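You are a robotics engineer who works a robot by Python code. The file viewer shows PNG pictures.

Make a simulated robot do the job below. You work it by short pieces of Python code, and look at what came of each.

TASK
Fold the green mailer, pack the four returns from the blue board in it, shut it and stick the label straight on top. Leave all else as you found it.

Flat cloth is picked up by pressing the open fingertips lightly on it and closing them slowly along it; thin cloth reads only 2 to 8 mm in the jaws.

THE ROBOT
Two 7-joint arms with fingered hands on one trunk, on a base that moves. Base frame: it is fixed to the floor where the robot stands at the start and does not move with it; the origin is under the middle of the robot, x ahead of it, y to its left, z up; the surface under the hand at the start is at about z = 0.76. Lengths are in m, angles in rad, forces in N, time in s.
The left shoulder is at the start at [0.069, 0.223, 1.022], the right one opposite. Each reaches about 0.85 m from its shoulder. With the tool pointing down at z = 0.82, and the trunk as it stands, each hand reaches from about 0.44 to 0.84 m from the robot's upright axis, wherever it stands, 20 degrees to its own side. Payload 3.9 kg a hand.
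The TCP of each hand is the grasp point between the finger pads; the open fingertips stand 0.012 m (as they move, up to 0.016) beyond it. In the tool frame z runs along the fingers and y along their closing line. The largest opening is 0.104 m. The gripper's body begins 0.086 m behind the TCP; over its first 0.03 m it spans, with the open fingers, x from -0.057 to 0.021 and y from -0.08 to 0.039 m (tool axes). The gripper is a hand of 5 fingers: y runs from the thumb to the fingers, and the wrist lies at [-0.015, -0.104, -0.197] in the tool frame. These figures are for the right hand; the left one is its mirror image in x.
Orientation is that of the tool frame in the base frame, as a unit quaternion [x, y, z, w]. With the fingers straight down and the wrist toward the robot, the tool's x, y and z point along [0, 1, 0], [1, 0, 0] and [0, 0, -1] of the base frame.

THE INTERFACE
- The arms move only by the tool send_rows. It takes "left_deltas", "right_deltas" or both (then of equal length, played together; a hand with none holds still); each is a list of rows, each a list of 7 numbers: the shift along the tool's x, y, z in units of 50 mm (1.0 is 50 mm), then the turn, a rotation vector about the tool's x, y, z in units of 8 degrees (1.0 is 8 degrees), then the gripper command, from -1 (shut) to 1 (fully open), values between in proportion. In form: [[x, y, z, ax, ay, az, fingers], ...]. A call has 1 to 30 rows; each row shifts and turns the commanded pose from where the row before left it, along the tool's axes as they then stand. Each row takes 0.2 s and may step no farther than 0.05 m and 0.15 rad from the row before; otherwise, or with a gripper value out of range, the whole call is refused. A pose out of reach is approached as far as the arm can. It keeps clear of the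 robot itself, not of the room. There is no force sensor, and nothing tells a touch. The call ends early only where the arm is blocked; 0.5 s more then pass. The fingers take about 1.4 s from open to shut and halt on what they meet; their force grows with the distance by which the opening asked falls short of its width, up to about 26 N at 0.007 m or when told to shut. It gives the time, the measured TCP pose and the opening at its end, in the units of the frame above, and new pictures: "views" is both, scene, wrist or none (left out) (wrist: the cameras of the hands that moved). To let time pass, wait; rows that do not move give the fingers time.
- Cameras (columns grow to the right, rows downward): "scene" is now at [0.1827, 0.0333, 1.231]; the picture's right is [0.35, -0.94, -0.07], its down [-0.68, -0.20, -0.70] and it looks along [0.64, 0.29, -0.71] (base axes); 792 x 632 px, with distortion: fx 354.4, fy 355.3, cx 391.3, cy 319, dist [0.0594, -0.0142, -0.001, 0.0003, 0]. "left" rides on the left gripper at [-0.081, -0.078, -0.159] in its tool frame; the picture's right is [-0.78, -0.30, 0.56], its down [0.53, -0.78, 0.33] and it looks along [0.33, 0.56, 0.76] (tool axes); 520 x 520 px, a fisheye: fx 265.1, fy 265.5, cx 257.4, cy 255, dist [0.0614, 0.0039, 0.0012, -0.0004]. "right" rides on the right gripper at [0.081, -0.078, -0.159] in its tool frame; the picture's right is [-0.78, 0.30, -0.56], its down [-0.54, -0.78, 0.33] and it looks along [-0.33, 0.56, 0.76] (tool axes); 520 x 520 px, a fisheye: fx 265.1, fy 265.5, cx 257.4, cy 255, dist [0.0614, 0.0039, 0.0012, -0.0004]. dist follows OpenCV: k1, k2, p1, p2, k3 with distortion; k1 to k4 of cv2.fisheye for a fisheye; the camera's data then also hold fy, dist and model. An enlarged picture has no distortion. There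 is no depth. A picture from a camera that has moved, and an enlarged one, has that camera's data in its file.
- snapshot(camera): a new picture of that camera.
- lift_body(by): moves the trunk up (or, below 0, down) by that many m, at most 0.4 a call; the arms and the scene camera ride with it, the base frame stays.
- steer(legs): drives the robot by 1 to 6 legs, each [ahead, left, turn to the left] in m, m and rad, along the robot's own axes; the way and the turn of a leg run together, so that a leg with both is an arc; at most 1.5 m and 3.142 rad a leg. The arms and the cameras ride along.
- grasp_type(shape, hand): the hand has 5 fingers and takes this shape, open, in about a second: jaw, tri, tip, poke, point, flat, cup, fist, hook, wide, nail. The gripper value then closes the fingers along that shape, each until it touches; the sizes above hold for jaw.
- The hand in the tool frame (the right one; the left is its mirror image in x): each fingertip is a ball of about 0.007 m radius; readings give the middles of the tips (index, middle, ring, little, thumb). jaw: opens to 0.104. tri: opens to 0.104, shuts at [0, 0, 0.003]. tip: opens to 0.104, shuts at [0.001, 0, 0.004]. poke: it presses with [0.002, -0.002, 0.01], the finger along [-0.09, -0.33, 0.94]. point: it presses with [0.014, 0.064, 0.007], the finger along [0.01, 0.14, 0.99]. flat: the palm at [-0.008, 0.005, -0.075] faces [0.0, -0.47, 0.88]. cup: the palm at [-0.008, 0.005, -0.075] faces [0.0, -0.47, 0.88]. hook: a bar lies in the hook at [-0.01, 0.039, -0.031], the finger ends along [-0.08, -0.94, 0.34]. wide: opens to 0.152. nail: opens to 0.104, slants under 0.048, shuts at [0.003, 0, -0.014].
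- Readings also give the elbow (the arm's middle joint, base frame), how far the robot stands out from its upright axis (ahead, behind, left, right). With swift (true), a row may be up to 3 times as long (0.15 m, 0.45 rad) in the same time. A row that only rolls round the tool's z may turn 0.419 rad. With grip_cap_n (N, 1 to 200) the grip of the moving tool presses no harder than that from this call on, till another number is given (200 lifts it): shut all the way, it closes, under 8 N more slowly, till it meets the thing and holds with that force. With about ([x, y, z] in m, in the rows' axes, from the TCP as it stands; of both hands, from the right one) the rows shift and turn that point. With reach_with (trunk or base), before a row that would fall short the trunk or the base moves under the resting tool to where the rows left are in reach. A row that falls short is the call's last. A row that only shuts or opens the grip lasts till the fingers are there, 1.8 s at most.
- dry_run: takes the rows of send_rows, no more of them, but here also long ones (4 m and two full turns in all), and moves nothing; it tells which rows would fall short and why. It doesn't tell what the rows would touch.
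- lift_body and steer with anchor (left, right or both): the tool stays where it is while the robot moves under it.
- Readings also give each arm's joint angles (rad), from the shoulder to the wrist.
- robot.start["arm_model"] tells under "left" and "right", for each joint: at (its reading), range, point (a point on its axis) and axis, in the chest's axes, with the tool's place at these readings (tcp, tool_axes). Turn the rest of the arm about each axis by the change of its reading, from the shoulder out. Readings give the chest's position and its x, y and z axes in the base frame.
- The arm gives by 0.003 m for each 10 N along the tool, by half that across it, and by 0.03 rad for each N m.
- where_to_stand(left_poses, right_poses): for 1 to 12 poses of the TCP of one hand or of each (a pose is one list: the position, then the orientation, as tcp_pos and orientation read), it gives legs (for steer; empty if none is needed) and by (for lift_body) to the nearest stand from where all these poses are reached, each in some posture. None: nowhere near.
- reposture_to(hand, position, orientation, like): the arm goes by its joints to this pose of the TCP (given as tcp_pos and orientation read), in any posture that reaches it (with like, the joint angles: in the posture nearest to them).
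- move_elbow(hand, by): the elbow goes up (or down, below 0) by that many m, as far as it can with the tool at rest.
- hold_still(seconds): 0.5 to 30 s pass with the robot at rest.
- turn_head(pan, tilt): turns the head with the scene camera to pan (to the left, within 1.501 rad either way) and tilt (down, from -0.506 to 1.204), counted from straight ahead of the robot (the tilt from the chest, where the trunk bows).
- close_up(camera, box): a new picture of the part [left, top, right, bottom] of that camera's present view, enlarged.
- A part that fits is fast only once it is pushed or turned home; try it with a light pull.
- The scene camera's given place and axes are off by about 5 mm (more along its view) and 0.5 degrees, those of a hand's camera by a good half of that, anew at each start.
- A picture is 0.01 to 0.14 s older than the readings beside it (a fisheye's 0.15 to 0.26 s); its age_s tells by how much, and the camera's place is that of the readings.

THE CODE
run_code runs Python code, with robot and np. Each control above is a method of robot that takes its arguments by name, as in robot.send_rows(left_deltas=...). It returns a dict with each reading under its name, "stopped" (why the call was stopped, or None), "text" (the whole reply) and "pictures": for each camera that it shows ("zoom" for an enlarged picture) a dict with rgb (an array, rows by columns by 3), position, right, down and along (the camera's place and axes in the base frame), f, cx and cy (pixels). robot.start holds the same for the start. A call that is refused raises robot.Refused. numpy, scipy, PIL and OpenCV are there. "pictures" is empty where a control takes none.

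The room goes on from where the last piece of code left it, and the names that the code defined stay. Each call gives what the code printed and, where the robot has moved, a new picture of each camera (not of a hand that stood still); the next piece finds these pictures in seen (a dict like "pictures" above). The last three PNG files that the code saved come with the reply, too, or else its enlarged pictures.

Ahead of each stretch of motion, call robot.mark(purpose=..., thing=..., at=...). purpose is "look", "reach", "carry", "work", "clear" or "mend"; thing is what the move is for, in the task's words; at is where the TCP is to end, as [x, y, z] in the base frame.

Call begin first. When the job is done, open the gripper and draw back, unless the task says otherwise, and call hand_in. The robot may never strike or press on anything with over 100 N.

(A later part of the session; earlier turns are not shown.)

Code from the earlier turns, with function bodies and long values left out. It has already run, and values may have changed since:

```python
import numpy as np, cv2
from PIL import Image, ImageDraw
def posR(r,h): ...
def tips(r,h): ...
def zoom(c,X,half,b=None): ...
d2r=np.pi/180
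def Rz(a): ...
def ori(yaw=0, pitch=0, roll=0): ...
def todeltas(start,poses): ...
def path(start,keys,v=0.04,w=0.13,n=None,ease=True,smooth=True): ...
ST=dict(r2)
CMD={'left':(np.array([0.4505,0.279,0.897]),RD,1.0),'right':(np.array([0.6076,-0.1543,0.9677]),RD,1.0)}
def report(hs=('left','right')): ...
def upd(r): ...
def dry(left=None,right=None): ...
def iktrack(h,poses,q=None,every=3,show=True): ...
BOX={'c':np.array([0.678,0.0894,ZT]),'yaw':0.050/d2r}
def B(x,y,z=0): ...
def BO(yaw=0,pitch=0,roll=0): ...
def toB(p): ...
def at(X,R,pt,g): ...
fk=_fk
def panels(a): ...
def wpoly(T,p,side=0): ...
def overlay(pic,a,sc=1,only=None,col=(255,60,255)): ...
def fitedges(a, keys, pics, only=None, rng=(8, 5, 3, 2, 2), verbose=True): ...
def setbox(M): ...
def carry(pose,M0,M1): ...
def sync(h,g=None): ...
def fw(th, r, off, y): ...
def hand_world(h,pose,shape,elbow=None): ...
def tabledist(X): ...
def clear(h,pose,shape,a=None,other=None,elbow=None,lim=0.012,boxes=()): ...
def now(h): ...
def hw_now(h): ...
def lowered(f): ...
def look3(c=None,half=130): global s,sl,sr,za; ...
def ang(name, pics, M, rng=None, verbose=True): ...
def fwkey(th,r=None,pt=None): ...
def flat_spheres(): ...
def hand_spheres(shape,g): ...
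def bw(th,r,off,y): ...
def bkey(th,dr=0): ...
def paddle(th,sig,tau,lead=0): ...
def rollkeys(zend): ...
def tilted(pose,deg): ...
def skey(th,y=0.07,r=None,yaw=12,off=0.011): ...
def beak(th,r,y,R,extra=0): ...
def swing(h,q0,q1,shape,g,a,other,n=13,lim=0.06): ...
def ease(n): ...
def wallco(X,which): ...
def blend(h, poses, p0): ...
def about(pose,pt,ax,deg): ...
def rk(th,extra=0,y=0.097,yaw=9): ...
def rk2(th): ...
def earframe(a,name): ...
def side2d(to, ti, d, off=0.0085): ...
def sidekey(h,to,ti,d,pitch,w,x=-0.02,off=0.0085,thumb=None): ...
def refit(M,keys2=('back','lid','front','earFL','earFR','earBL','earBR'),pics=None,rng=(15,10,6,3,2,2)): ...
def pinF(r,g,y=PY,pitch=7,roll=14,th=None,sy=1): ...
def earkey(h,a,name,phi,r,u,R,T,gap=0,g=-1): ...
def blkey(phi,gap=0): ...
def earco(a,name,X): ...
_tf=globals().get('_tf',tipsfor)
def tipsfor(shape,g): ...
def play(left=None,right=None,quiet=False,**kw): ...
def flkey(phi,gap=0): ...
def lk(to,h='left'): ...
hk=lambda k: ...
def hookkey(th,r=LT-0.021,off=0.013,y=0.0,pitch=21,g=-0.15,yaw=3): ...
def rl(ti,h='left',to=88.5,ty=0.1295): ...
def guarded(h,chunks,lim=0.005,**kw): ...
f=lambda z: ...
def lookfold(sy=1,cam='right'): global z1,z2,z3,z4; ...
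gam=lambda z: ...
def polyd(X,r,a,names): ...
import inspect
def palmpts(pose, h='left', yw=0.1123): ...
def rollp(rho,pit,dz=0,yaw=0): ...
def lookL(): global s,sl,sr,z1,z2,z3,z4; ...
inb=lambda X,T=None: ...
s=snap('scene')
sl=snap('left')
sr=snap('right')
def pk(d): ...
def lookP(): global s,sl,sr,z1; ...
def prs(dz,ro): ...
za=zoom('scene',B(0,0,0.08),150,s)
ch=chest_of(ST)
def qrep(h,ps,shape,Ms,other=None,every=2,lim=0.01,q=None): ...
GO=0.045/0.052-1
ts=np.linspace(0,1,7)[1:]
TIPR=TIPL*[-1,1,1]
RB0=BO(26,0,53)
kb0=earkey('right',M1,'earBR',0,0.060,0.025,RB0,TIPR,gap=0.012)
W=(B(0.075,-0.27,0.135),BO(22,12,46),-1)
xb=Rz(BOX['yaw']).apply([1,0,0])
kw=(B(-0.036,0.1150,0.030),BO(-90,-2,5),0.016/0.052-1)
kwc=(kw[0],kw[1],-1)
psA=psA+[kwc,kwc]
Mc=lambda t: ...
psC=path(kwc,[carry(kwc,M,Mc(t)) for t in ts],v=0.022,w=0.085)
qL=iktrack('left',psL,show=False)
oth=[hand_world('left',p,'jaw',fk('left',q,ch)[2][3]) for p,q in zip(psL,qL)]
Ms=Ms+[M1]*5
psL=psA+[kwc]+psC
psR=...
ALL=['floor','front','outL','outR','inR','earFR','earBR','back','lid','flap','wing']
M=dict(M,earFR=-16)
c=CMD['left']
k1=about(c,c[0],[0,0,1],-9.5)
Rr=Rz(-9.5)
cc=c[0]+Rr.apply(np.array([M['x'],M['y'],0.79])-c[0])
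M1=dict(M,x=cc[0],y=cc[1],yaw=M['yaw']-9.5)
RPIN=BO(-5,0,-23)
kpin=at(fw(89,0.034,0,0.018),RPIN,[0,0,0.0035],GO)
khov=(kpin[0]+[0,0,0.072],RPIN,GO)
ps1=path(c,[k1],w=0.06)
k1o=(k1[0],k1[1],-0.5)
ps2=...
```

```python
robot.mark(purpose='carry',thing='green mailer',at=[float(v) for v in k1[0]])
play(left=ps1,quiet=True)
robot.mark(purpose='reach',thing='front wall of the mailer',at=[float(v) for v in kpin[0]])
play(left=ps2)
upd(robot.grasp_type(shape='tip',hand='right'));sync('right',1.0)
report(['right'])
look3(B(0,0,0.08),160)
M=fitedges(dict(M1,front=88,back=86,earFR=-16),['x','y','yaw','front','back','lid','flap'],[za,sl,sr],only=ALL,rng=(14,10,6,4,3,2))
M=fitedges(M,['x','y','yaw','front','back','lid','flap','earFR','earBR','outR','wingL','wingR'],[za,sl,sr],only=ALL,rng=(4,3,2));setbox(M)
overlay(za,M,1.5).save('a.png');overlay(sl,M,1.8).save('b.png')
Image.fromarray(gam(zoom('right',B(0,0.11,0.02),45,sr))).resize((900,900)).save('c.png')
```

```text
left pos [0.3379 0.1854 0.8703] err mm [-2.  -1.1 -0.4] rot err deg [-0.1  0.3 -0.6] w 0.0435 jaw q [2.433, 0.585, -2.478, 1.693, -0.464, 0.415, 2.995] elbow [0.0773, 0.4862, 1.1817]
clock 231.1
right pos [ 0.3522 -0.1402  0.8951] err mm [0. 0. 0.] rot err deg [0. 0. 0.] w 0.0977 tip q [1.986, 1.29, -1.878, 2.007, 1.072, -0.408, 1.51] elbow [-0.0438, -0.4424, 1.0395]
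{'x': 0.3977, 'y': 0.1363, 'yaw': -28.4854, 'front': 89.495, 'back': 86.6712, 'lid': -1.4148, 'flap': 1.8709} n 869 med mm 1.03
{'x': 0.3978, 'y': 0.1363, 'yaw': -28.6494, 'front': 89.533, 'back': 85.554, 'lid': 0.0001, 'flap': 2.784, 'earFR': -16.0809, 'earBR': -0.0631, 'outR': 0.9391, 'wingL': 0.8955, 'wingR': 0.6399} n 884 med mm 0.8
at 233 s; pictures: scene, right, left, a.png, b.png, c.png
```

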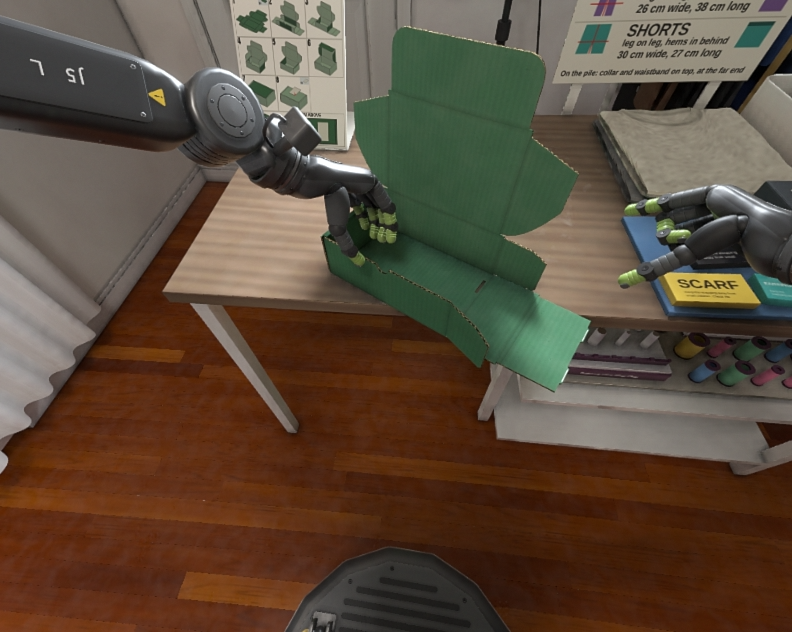

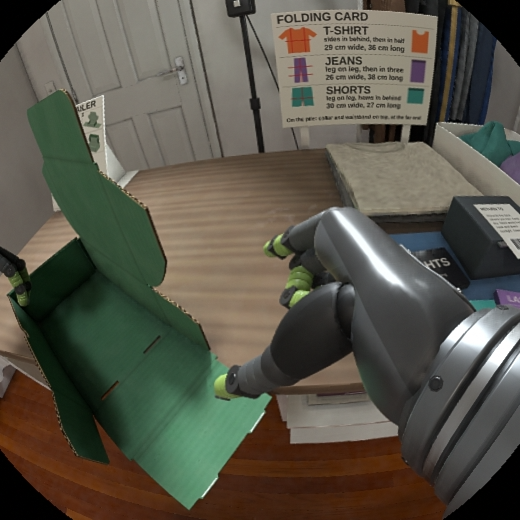

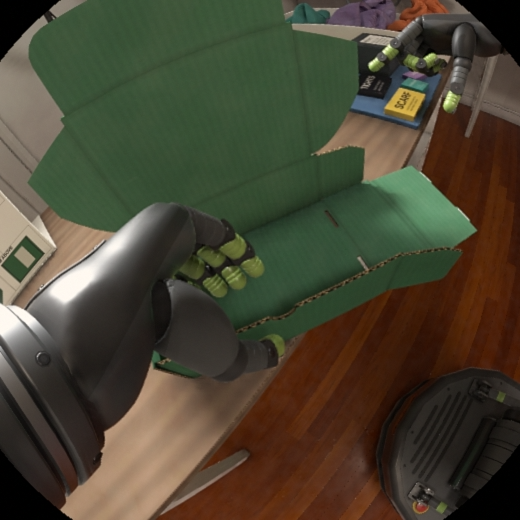

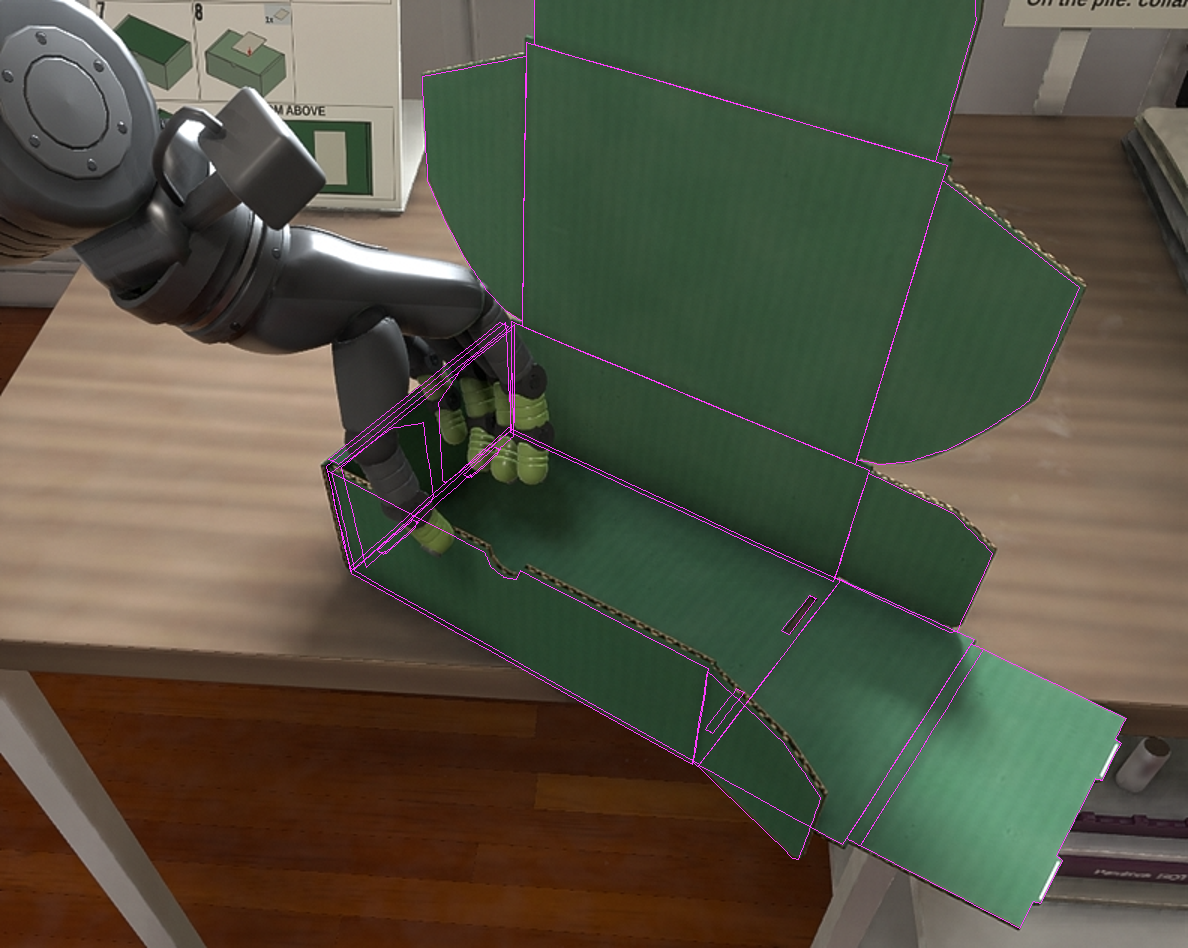

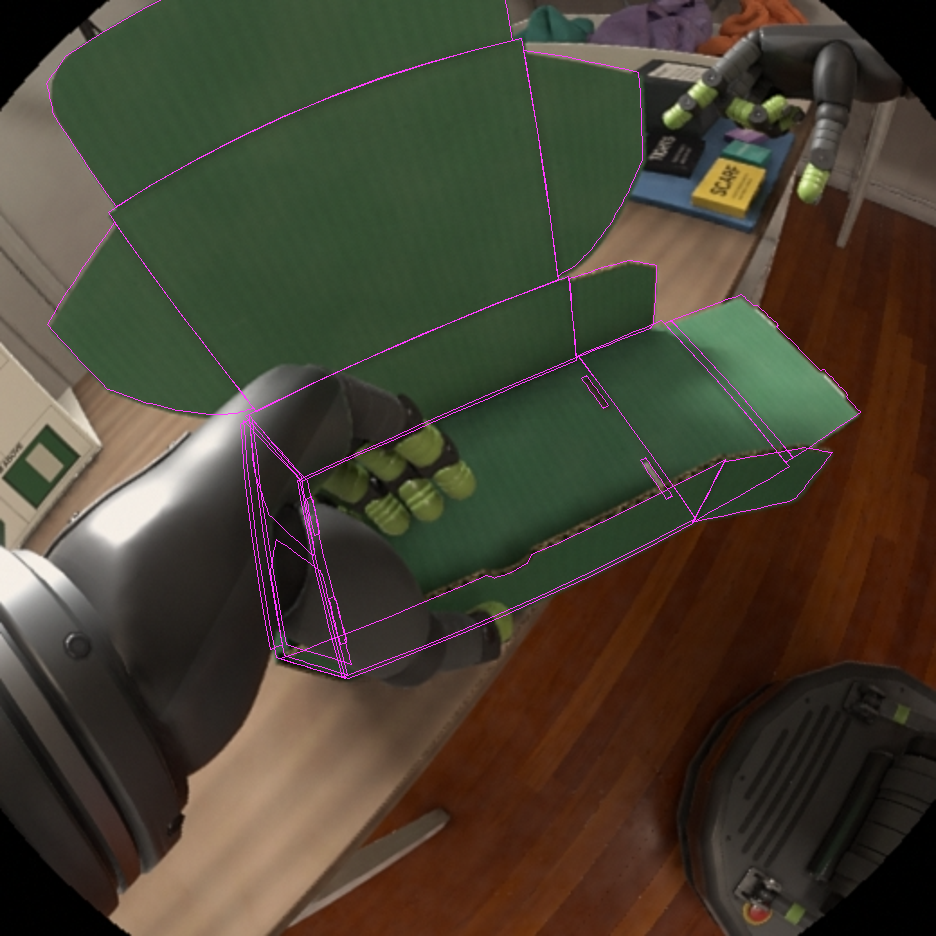

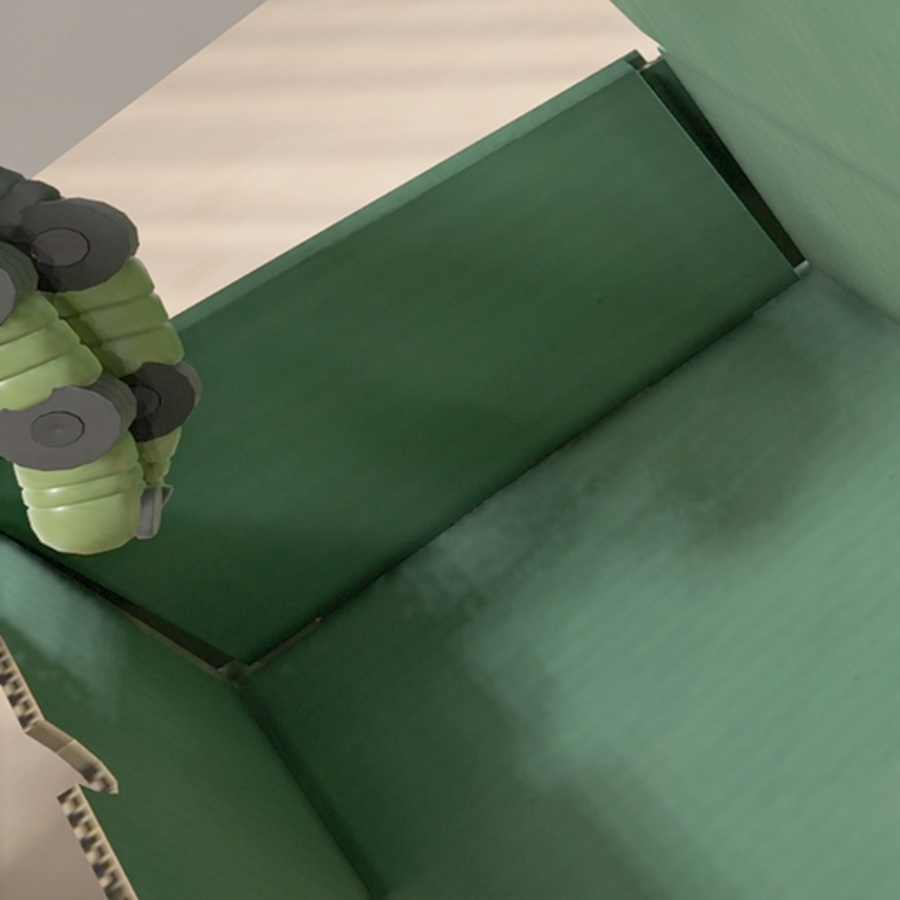

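```python
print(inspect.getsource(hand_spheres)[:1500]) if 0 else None
RPIN=BO(-4,0,-23)
kpin=at(fw(89.5,0.034,0,0.018),RPIN,[0,0,0.0035],0.030/0.052-1);kpc=(kpin[0],RPIN,-1)
psL=path(CMD['left'],[kpin],v=0.022)+[kpc,kpc,kpc]
qL=qrep('left',psL,'jaw',M)
othL=hand_world('left',(kpc[0],kpc[1],-0.9),'jaw',fk('left',qL[-1],ch)[2][3])
def brk(phi,gap=0,a=None):
    I=lambda ys:np.interp(phi,[0,90,156],ys)
    return earkey('right',a or M,'earBR',phi,I([0.060,0.058,0.054]),0.025,BO(I([26,0,-27]),0,I([53,49,45])),TIPR,gap=gap)
k0=brk(0,0.010)
psR=path(CMD['right'],[(B(0.108,-0.225,0.07),BO(25,4,51),-0.6),(k0[0]+Rz(BOX['yaw']).apply([0.004,-0.012,0.006]),k0[1],-1),k0],v=[0.02,0.02,0.012],n=len(psL)+1)
qR=qrep('right',psR,'tip',M,other=othL,every=1,lim=0.015)
phis=np.r_[np.arange(0,150,12),149]
sw=[brk(p) for p in phis]
qR2=qrep('right',sw,'tipx',[dict(M,earBR=p) for p in phis],other=othL,every=1,lim=0.008,q=qR[-1])
t=dry(left=psL,right=psR+sw)
```

```text
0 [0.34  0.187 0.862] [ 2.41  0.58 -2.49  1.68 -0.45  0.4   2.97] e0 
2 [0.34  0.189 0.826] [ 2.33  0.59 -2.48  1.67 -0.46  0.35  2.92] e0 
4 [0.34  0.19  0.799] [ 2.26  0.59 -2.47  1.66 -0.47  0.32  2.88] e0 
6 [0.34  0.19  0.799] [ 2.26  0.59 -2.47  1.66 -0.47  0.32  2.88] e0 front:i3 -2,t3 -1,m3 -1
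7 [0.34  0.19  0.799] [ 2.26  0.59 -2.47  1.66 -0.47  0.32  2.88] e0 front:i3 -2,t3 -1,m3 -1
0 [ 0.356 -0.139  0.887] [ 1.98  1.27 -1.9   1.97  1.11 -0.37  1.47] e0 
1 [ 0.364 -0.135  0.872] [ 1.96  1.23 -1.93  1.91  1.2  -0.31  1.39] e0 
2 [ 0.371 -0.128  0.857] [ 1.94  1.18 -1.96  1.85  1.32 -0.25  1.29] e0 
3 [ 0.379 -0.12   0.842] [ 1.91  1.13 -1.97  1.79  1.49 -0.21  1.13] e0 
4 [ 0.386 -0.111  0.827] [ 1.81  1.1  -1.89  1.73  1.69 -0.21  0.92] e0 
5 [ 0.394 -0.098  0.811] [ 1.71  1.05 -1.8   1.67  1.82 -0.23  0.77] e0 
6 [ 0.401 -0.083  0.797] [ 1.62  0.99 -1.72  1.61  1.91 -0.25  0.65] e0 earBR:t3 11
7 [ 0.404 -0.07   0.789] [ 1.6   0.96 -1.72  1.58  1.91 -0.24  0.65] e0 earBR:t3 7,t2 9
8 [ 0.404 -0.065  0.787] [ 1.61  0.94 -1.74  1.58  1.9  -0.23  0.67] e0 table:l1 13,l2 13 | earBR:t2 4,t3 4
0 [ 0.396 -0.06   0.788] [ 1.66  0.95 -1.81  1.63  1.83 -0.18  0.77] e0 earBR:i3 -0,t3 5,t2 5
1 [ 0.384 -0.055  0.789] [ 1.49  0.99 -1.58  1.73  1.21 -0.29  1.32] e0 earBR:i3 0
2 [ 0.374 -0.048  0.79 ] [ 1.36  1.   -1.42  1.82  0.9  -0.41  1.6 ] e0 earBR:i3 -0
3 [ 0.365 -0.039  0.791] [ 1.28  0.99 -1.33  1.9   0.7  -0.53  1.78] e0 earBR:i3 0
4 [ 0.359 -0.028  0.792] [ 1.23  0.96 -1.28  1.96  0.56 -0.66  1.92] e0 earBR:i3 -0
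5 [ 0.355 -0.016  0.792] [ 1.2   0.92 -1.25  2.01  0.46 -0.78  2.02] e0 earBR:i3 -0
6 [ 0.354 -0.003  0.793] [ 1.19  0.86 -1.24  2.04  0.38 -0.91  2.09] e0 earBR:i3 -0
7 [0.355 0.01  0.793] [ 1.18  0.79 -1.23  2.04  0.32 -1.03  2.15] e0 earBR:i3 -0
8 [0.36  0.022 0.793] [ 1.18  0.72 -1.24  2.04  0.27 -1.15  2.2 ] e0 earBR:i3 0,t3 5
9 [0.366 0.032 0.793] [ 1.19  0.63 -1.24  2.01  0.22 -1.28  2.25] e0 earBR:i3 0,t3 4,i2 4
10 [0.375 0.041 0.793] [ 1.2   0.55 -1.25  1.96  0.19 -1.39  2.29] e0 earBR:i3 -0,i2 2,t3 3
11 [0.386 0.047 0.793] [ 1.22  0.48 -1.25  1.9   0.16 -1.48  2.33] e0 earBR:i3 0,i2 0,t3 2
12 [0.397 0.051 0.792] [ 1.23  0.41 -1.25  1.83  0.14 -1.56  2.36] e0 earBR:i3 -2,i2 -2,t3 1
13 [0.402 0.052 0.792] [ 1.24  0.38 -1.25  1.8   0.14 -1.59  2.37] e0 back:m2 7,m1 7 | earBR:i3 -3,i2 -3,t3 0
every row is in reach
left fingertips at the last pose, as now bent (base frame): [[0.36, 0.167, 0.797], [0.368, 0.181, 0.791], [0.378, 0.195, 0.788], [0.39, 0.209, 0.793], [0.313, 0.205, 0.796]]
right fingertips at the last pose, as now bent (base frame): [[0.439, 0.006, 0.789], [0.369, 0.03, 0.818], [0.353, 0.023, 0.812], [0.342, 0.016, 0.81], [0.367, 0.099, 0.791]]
at 233 s; pictures: scene
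```

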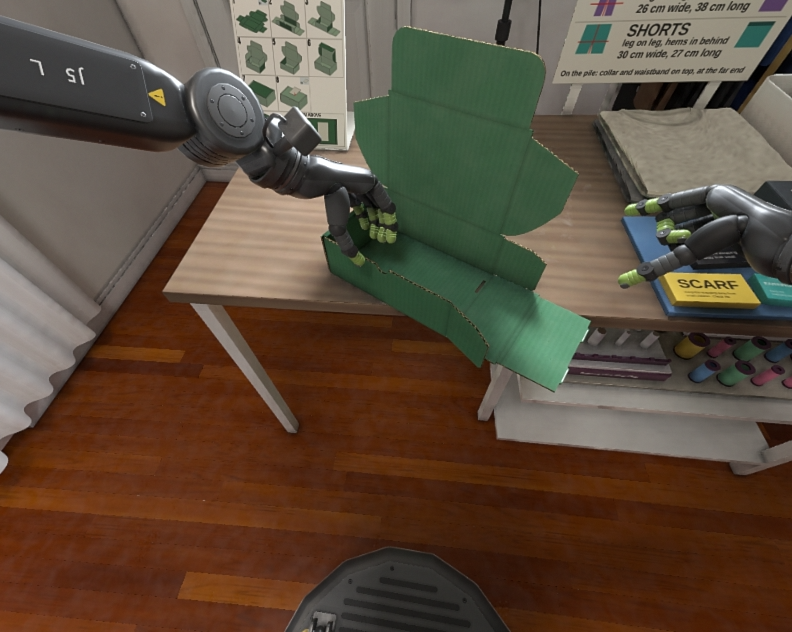

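```python
robot.mark(purpose='reach',thing='front wall and back right ear of the mailer',at=[float(v) for v in k0[0]])
play(left=psL,right=psR,grip_cap_n=200)
print(np.array(ST['right_fingertips']),np.array(ST['left_fingertips']))
look3(B(0,0,0.08),160)
M=fitedges(M,['x','y','yaw','front','back','lid','flap','earFR','earBR'],[za,sl,sr],only=ALL,rng=(8,5,3,2));setbox(M)
overlay(za,M,1.5).save('a.png')
print(earco(M,'earBR',tips(ST,'right')[[0,4]]),toB(tips(ST,'left')))
```

```text
left pos [0.3399 0.1894 0.7984] err mm [ 0.1 -0.7 -0.3] rot err deg [ 0.1 -0.1 -0.2] w 0.0042 jaw q [2.267, 0.595, -2.471, 1.679, -0.487, 0.305, 2.896] elbow [0.103, 0.4832, 1.1422]
right pos [ 0.4043 -0.0645  0.7862] err mm [-0.1  0.3 -1. ] rot err deg [ 0.2  0.2 -0.1] w 0.0001 tip q [1.663, 0.944, -1.813, 1.593, 1.962, -0.192, 0.639] elbow [0.0569, -0.3874, 0.9956]
clock 234.9
[[ 0.004  -0.0035  0.0013]
 [-0.0084 -0.004  -0.0497]
 [-0.0256 -0.0067 -0.0584]
 [-0.0353 -0.0085 -0.0635]
 [-0.0005 -0.0128  0.0019]] [[-0.0058  0.0082  0.0041]
 [ 0.0102  0.0099  0.0037]
 [ 0.028   0.004   0.0006]
 [ 0.0429  0.0072 -0.0124]
 [ 0.0007 -0.0107  0.0037]]
{'x': 0.403, 'y': 0.1493, 'yaw': -26.1322, 'front': 89.8128, 'back': 85.5093, 'lid': -0.5818, 'flap': 5.2284, 'earFR': -16.7476, 'earBR': -0.2476} n 772 med mm 0.94
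[[ 0.0747  0.0272 -0.0118]
 [ 0.0804  0.0226 -0.0045]] [[-0.067   0.0003  0.0369]
 [-0.0636  0.0149  0.031 ]
 [-0.0674  0.0331  0.027 ]
 [-0.062   0.0514  0.0332]
 [-0.085   0.0086  0.0347]]
at 235 s; pictures: scene, right, left, a.png
```

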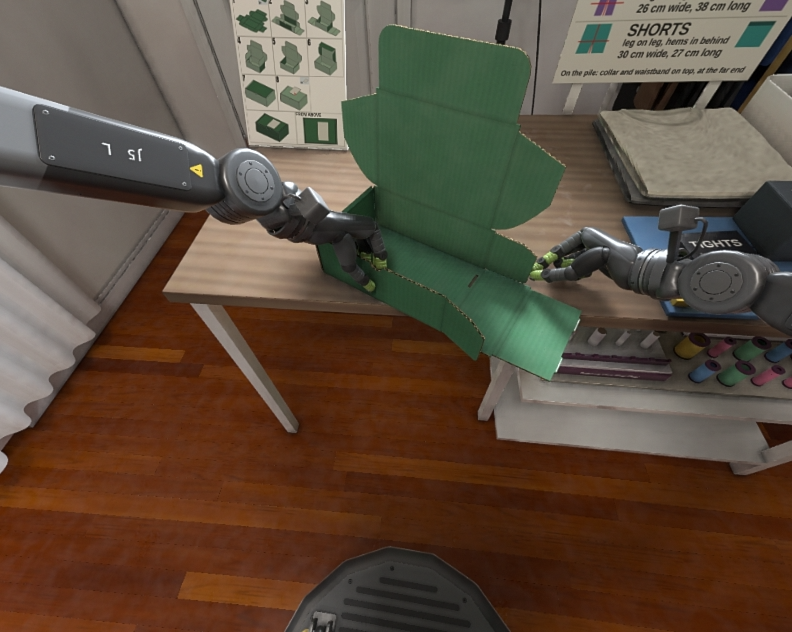

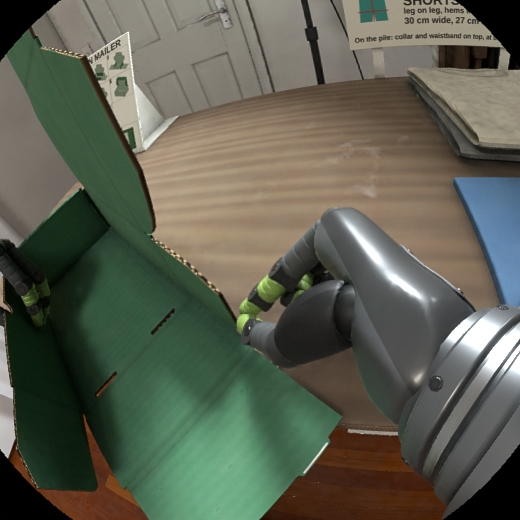

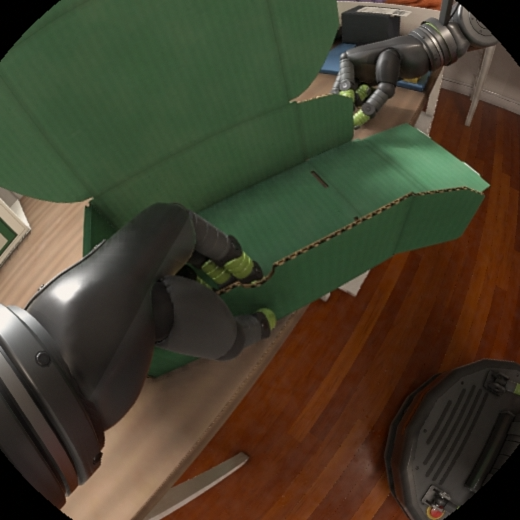

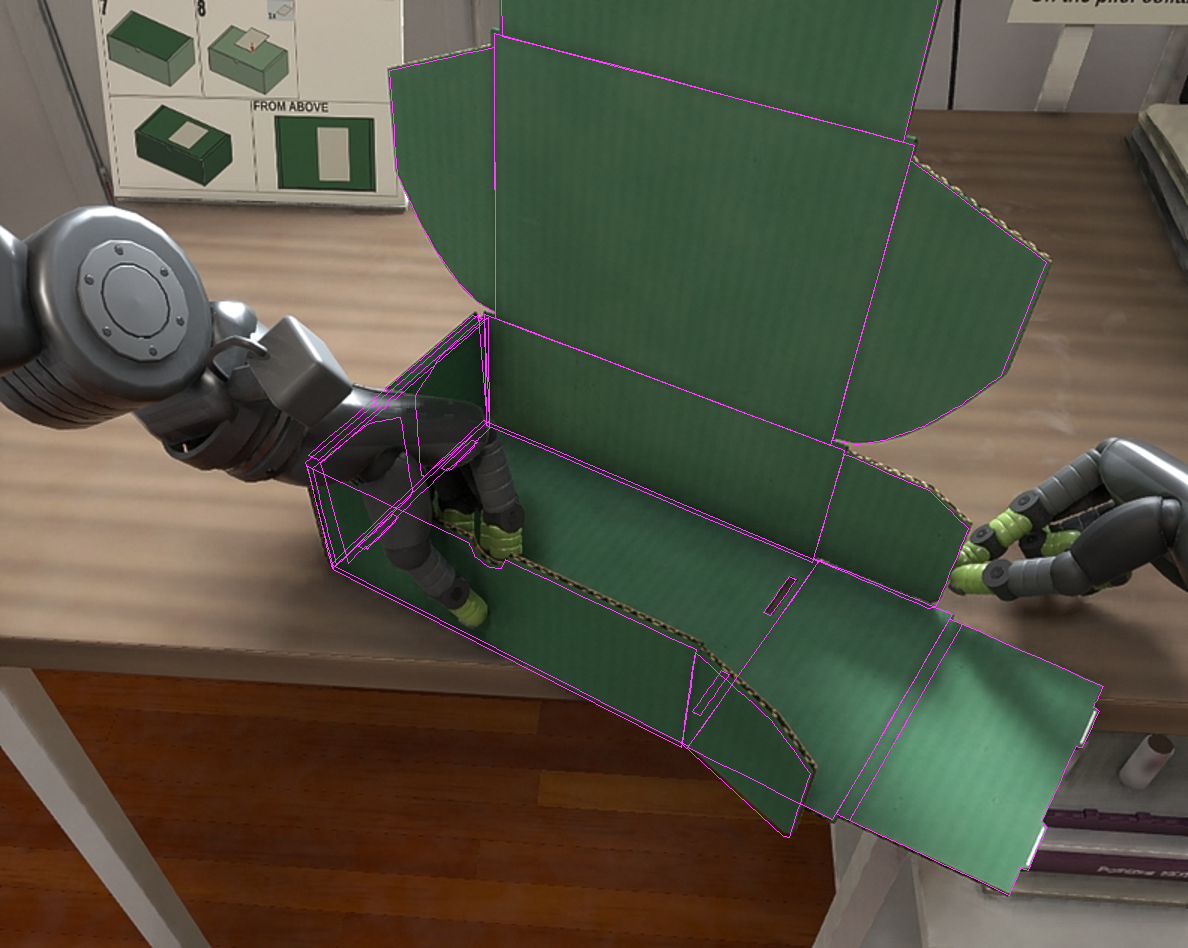

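```python
_tf=tipsfor if '_tf' not in globals() else _tf
ACT={}
def tipsfor(shape,g):
    if shape in ACT: return ACT[shape]
    return _tf(shape,g)
def actshape(h,sl_=25):
    n='act%d'%len(ACT);ACT[n]=(np.array(ST[h+'_fingertips'])*([-1,1,1] if h=='left' else 1),sl_);return n
shR=actshape('right',28)
TIPR=np.array(ST['right_fingertips'])[[0,4]]
othL=hand_world('left',now('left'),actshape('left'),ST['left_elbow'])
print(clear('right',now('right'),shR,M,other=othL,lim=0.01))
def brk(phi,gap=0,a=None):
    I=lambda ys:np.interp(phi,[0,90,156],ys)
    return earkey('right',a or M,'earBR',phi,I([0.059,0.057,0.054]),0.025,BO(I([24,-2,-29]),0,I([53,49,45])),TIPR,gap=gap)
o,up,rad,nn=earframe(M,'earBR')
k0=brk(0,0.004)
pre=path(CMD['right'],[(CMD['right'][0]-nn*0.008-rad*0.004,CMD['right'][1],-1),k0],v=0.012,ease=False)
phis=np.r_[np.arange(6,140,13),143,147]
sw=[brk(p) for p in phis]
qR=qrep('right',pre+sw,shR,[M]*len(pre)+[dict(M,earBR=p) for p in phis],other=othL,every=1,lim=0.008)
for p,ph in zip(sw[::3],phis[::3]): print(ph,earco(dict(M,earBR=ph),'earBR',p[0]+p[1].apply(TIPR)).round(3).tolist())
```

```text
earBR:t3 1,i3 4
0 [ 0.415 -0.064  0.786] [ 1.62  0.92 -1.75  1.53  2.   -0.23  0.57] e0 earBR:t3 5
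1 [ 0.419 -0.051  0.786] [ 1.64  0.88 -1.77  1.52  1.99 -0.22  0.6 ] e0 earBR:t3 -0,t2 3
2 [ 0.41  -0.048  0.787] [ 1.83  0.86 -2.06  1.59  1.98 -0.06  0.74] e0 earBR:t3 -3,t2 2
3 [ 0.397 -0.041  0.788] [ 2.09  0.74 -2.46  1.71  2.3   0.2   0.66] e0 earBR:t3 -1,t2 4
4 [ 0.387 -0.032  0.789] [ 2.15  0.69 -2.54  1.8   2.63  0.32  0.41] e0 earBR:t3 -1,i3 4
5 [ 0.379 -0.021  0.79 ] [ 2.16  0.67 -2.54  1.87  2.83  0.43  0.27] e0 earBR:t3 -1,i3 3
6 [ 0.373 -0.009  0.791] [ 2.15  0.64 -2.54  1.91  2.83  0.54  0.3 ] e1 earBR:t3 -1,i3 2
7 [0.372 0.005 0.791] [ 2.13  0.6  -2.54  1.93  2.83  0.63  0.34] e2 earBR:t3 -1,i3 0
8 [0.372 0.017 0.792] [ 2.11  0.56 -2.54  1.93  2.83  0.7   0.39] e3 earBR:i3 -0,t3 1
9 [0.376 0.028 0.792] [ 2.09  0.52 -2.54  1.92  2.83  0.78  0.44] e4 earBR:i3 -0,t3 2
10 [0.382 0.038 0.792] [ 2.07  0.47 -2.54  1.9   2.83  0.84  0.49] e5 earBR:i3 0,t3 3,i2 5
11 [0.39  0.046 0.791] [ 2.05  0.44 -2.54  1.87  2.83  0.88  0.55] e6 earBR:i3 -0,i2 3,t3 4
12 [0.399 0.053 0.791] [ 2.03  0.4  -2.54  1.84  2.83  0.9   0.6 ] e8 earBR:i3 0,i2 1,t3 5
13 [0.404 0.055 0.791] [ 2.02  0.39 -2.54  1.81  2.83  0.9   0.62] e8 earBR:i3 -0,i2 -0,t3 6
14 [0.408 0.056 0.79 ] [ 2.02  0.38 -2.54  1.8   2.83  0.9   0.64] e9 earBR:i3 -1,i2 -1,i1 5
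6 [[0.056, 0.027, -0.015], [0.062, 0.023, -0.009]]
45 [[0.054, 0.027, -0.012], [0.062, 0.023, -0.009]]
84 [[0.053, 0.027, -0.008], [0.062, 0.023, -0.01]]
123 [[0.052, 0.027, -0.008], [0.059, 0.023, -0.014]]
147 [[0.051, 0.027, -0.008], [0.058, 0.023, -0.015]]
at 235 s; pictures: none, as the robot has not moved
```

```python
def brk(phi,gap=0,a=None):
    I=lambda ys:np.interp(phi,[0,90,156],ys)
    return earkey('right',a or M,'earBR',phi,I([0.057,0.056,0.054]),0.026,BO(I([24,-2,-29]),I([3,4,0]),I([53,49,45])),TIPR,gap=gap)
k0=brk(0,0.005)
pre=path(CMD['right'],[(CMD['right'][0]-nn*0.008-rad*0.004,CMD['right'][1],-1),k0],v=0.012,ease=False)
phis=np.r_[np.arange(6,140,13),143,147]
sw=[brk(p) for p in phis]
t=dry(right=pre+sw)
print(np.linalg.norm(np.array(todeltas(CMD['right'],pre+sw))[:,3:6],axis=1).max()*8*d2r)
qR=qrep('right',pre+sw,shR,[M]*len(pre)+[dict(M,earBR=p) for p in phis],other=othL,every=2,lim=0.008)
```

```text
every row is in reach
right fingertips at the last pose, as now bent (base frame): [[0.408, 0.06, 0.793], [0.372, 0.033, 0.82], [0.357, 0.026, 0.814], [0.347, 0.018, 0.811], [0.401, 0.064, 0.789]]
0.08448984623108499
0 [ 0.413 -0.065  0.787] [ 1.63  0.92 -1.76  1.54  1.99 -0.22  0.59] e0 earBR:t3 4
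2 [ 0.421 -0.05   0.787] [ 1.78  0.86 -2.    1.56  1.95 -0.06  0.73] e0 earBR:t3 -0,t2 1
4 [ 0.398 -0.04   0.789] [ 2.13  0.7  -2.54  1.74  2.42  0.31  0.58] e0 earBR:t3 -2,t2 2
6 [ 0.38  -0.021  0.791] [ 2.15  0.66 -2.54  1.9   2.83  0.53  0.26] e0 earBR:t3 -1,i3 3
8 [0.373 0.004 0.792] [ 2.11  0.59 -2.54  1.95  2.83  0.73  0.33] e2 earBR:t3 -1,i3 0
10 [0.376 0.027 0.793] [ 2.07  0.51 -2.54  1.94  2.83  0.87  0.42] e4 earBR:i3 0,t3 2
12 [0.39  0.046 0.793] [ 2.04  0.43 -2.54  1.88  2.83  0.93  0.53] e7 earBR:i3 -0,i2 4,t3 4
14 [0.405 0.055 0.792] [ 2.02  0.39 -2.54  1.82  2.83  0.92  0.62] e9 earBR:i3 -0,i2 0,t3 6
15 [0.408 0.056 0.791] [ 2.02  0.38 -2.54  1.8   2.83  0.92  0.63] e9 earBR:i3 -1,i2 -1,i1 5
at 235 s; pictures: scene
```

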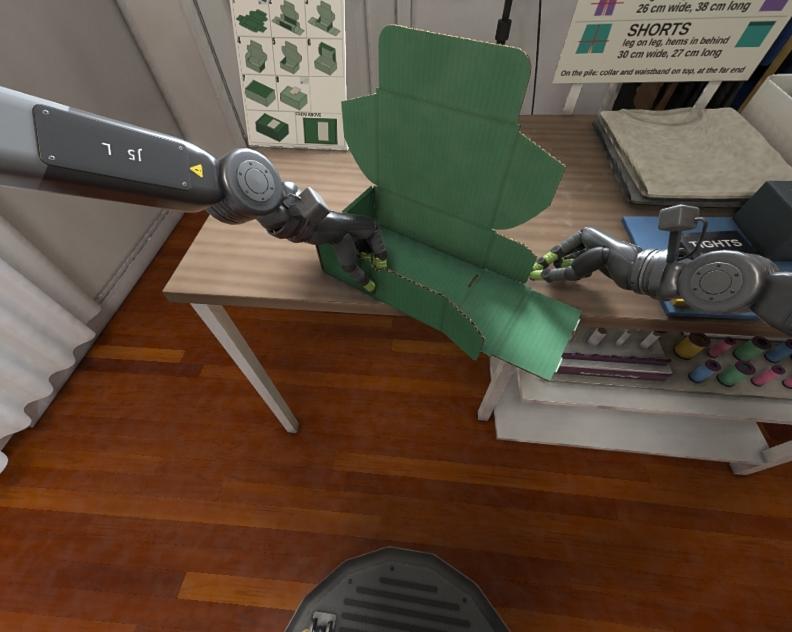

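```python
robot.mark(purpose='work',thing='back right ear of the mailer',at=[float(v) for v in sw[-1][0]])
play(right=pre+sw[:-2])
print(np.array(ST['right_fingertips'])[[0,4]])
look3(B(0,0,0.08),160)
M=fitedges(dict(M,earBR=136),['x','y','yaw','front','back','lid','flap','earFR'],[za,sl,sr],only=[a for a in ALL if a!='earBR'],rng=(8,5,3,2));setbox(M)
zb=zoom('scene',B(0.05,-0.09,0.05),45,s);zl=zoom('left',B(0.05,-0.09,0.05),60,sl)
overlay(dict(zb,rgb=gam(zb)),M,1.5,only=['earBR','back','floor']).save('a.png');overlay(dict(zl,rgb=gam(zl)),M,1.8,only=['earBR','back']).save('b.png')
print(earco(M,'earBR',tips(ST,'right')[[0,4]]))
```

```text
right pos [0.3984 0.0551 0.7911] err mm [-0.6  2.9 -0.9] rot err deg [ 0.   0.1 -0.2] w 0.0 tip q [1.005, 0.323, -0.969, 1.852, -0.019, -1.534, 2.082] elbow [0.0803, -0.2205, 0.8076]
clock 239.4
[[ 0.0045 -0.0117 -0.0019]
 [-0.0063  0.003  -0.0024]]
{'x': 0.4036, 'y': 0.1453, 'yaw': -27.8182, 'front': 86.5949, 'back': 92.581, 'lid': -17.4176, 'flap': 5.2284, 'earFR': -22.2455} n 98 med mm 1.31
[[ 0.061   0.0352 -0.0077]
 [ 0.0445  0.0275 -0.0085]]
at 240 s; pictures: scene, right, a.png, b.png
```

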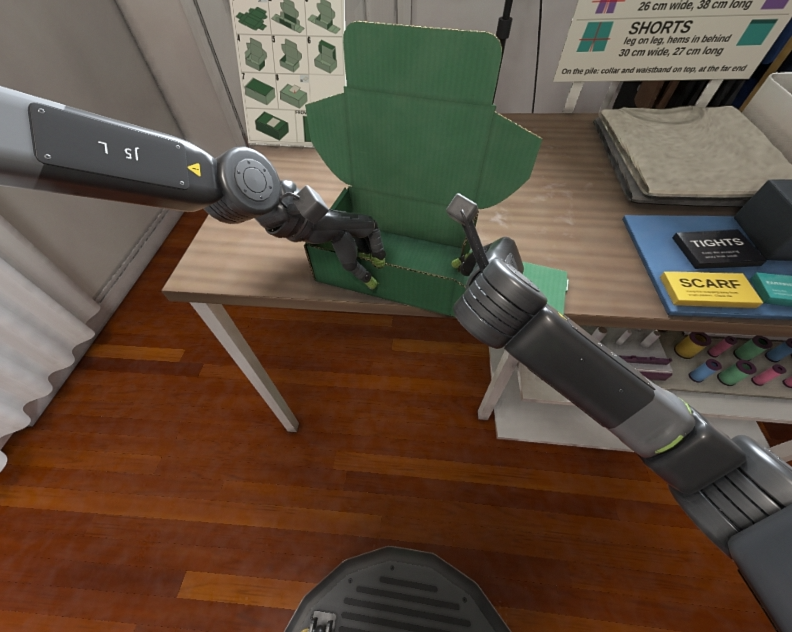

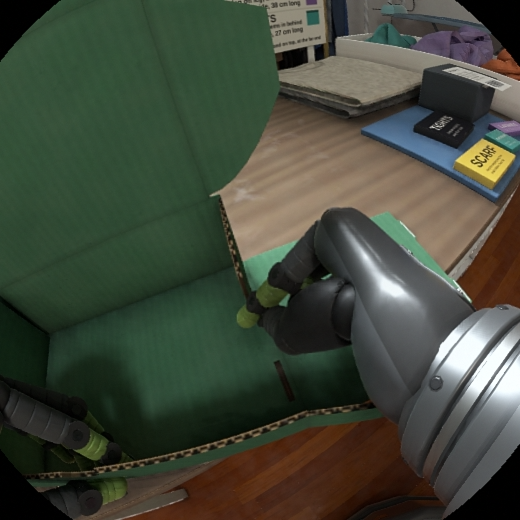

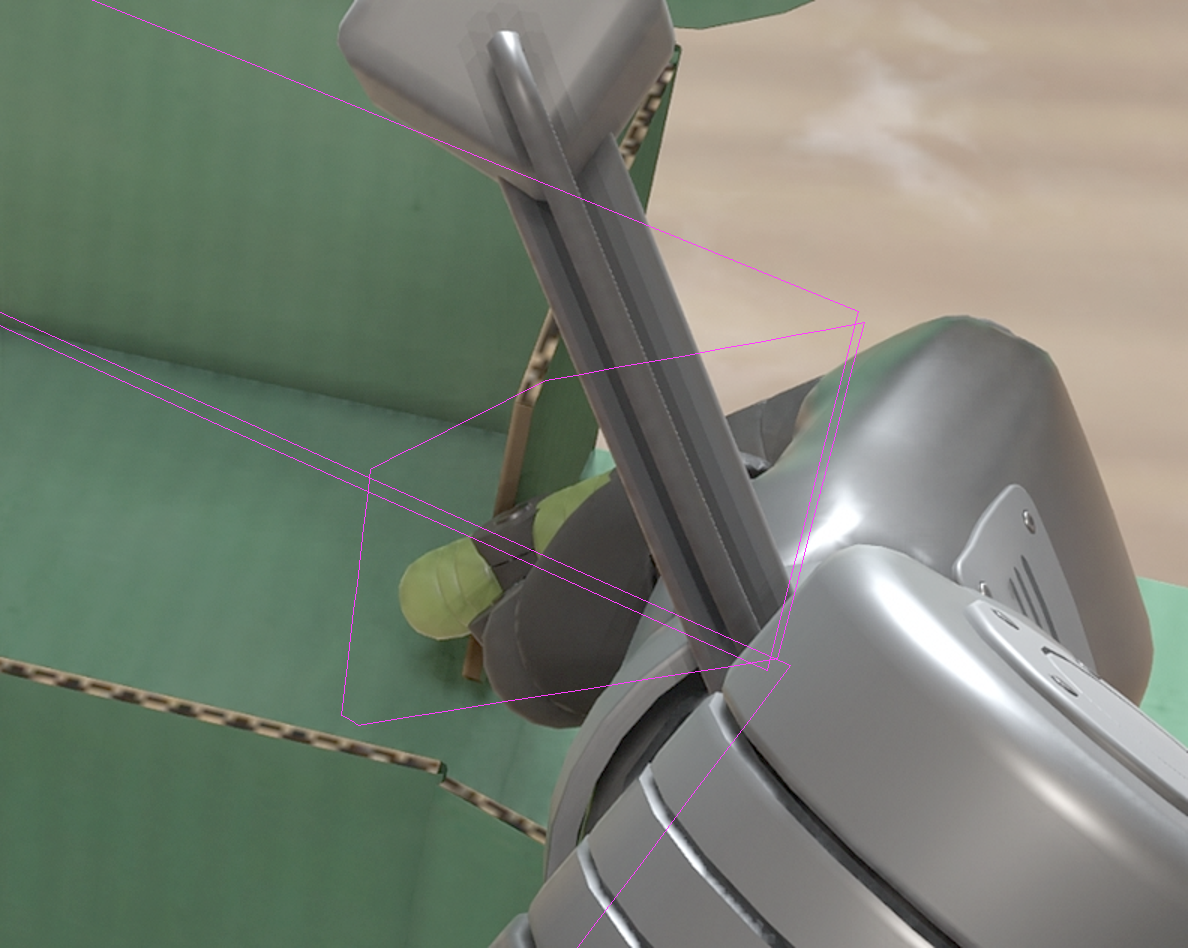

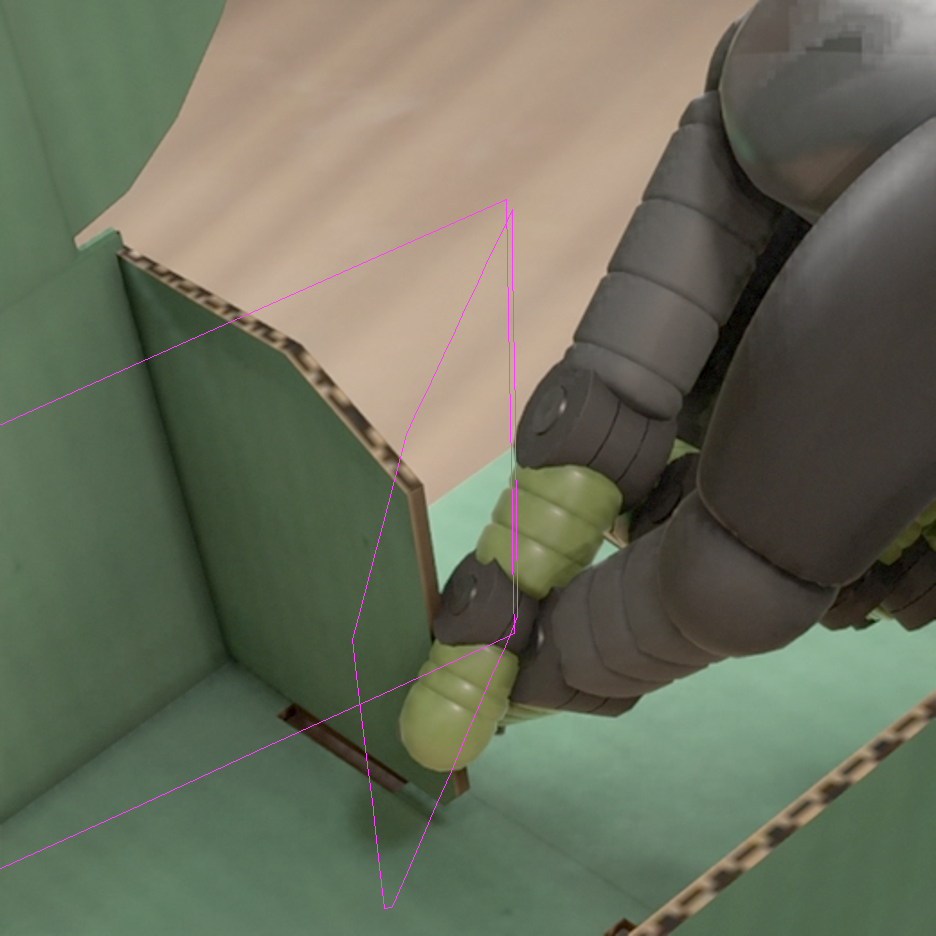

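```python
def rotM(a,pt,deg):
    cc=np.array(pt)+Rz(deg).apply(np.array([a['x'],a['y'],pt[2]])-pt);return dict(a,x=cc[0],y=cc[1],yaw=a['yaw']+deg)
Mprev=dict(M,x=0.403,y=0.1493,yaw=-26.13,front=89.8,back=85.5,lid=0,flap=3,earFR=-16,earBR=90)
best=None
for dg in(10,14,18):
    a=fitedges(rotM(Mprev,posR(ST,'left')[0],dg),['x','y','yaw'],[za,sl,sr],only=[a for a in ALL if a not in('earBR','earFR')],rng=(14,10,6,4,3,2))
M=fitedges(a,['x','y','yaw','front','back','lid','flap','earFR','earBR'],[za,sl,sr,zl],only=ALL,rng=(5,3,2));setbox(M)
overlay(dict(za,rgb=gam(za)),M,1.5).save('a.png');overlay(dict(zl,rgb=gam(zl)),M,1.8).save('b.png');overlay(dict(sl,rgb=gam(sl)),M,1.8).save('c.png')
print(earco(M,'earBR',tips(ST,'right')[[0,4]]));print(toB(tips(ST,'left')),np.array(ST['left_fingertips']),ST['left_grip_width'])
```

```text
{'x': 0.4124, 'y': 0.1656, 'yaw': -11.9764} n 575 med mm 1.07
{'x': 0.4124, 'y': 0.1656, 'yaw': -11.9764} n 575 med mm 1.07
{'x': 0.4124, 'y': 0.1656, 'yaw': -11.9764} n 575 med mm 1.07
{'x': 0.4123, 'y': 0.1658, 'yaw': -11.8184, 'front': 89.8163, 'back': 85.0887, 'lid': -1.8618, 'flap': 7.7413, 'earFR': -16.9563, 'earBR': 93.5278} n 685 med mm 1.01
[[ 0.079   0.0264  0.0073]
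 [ 0.0702  0.0198 -0.0072]]
[[-0.0715  0.0011  0.035 ]
 [-0.0696  0.0173  0.0321]
 [-0.0689  0.0335  0.0287]
 [-0.0575  0.0501  0.0325]
 [-0.0831  0.0091  0.0355]] [[-0.0048  0.008   0.0054]
 [ 0.0109  0.004   0.0019]
 [ 0.0264 -0.0011 -0.001 ]
 [ 0.0429  0.0036 -0.0122]
 [-0.0019 -0.0057  0.0036]] 0.0
at 240 s; pictures: a.png, b.png, c.png
```

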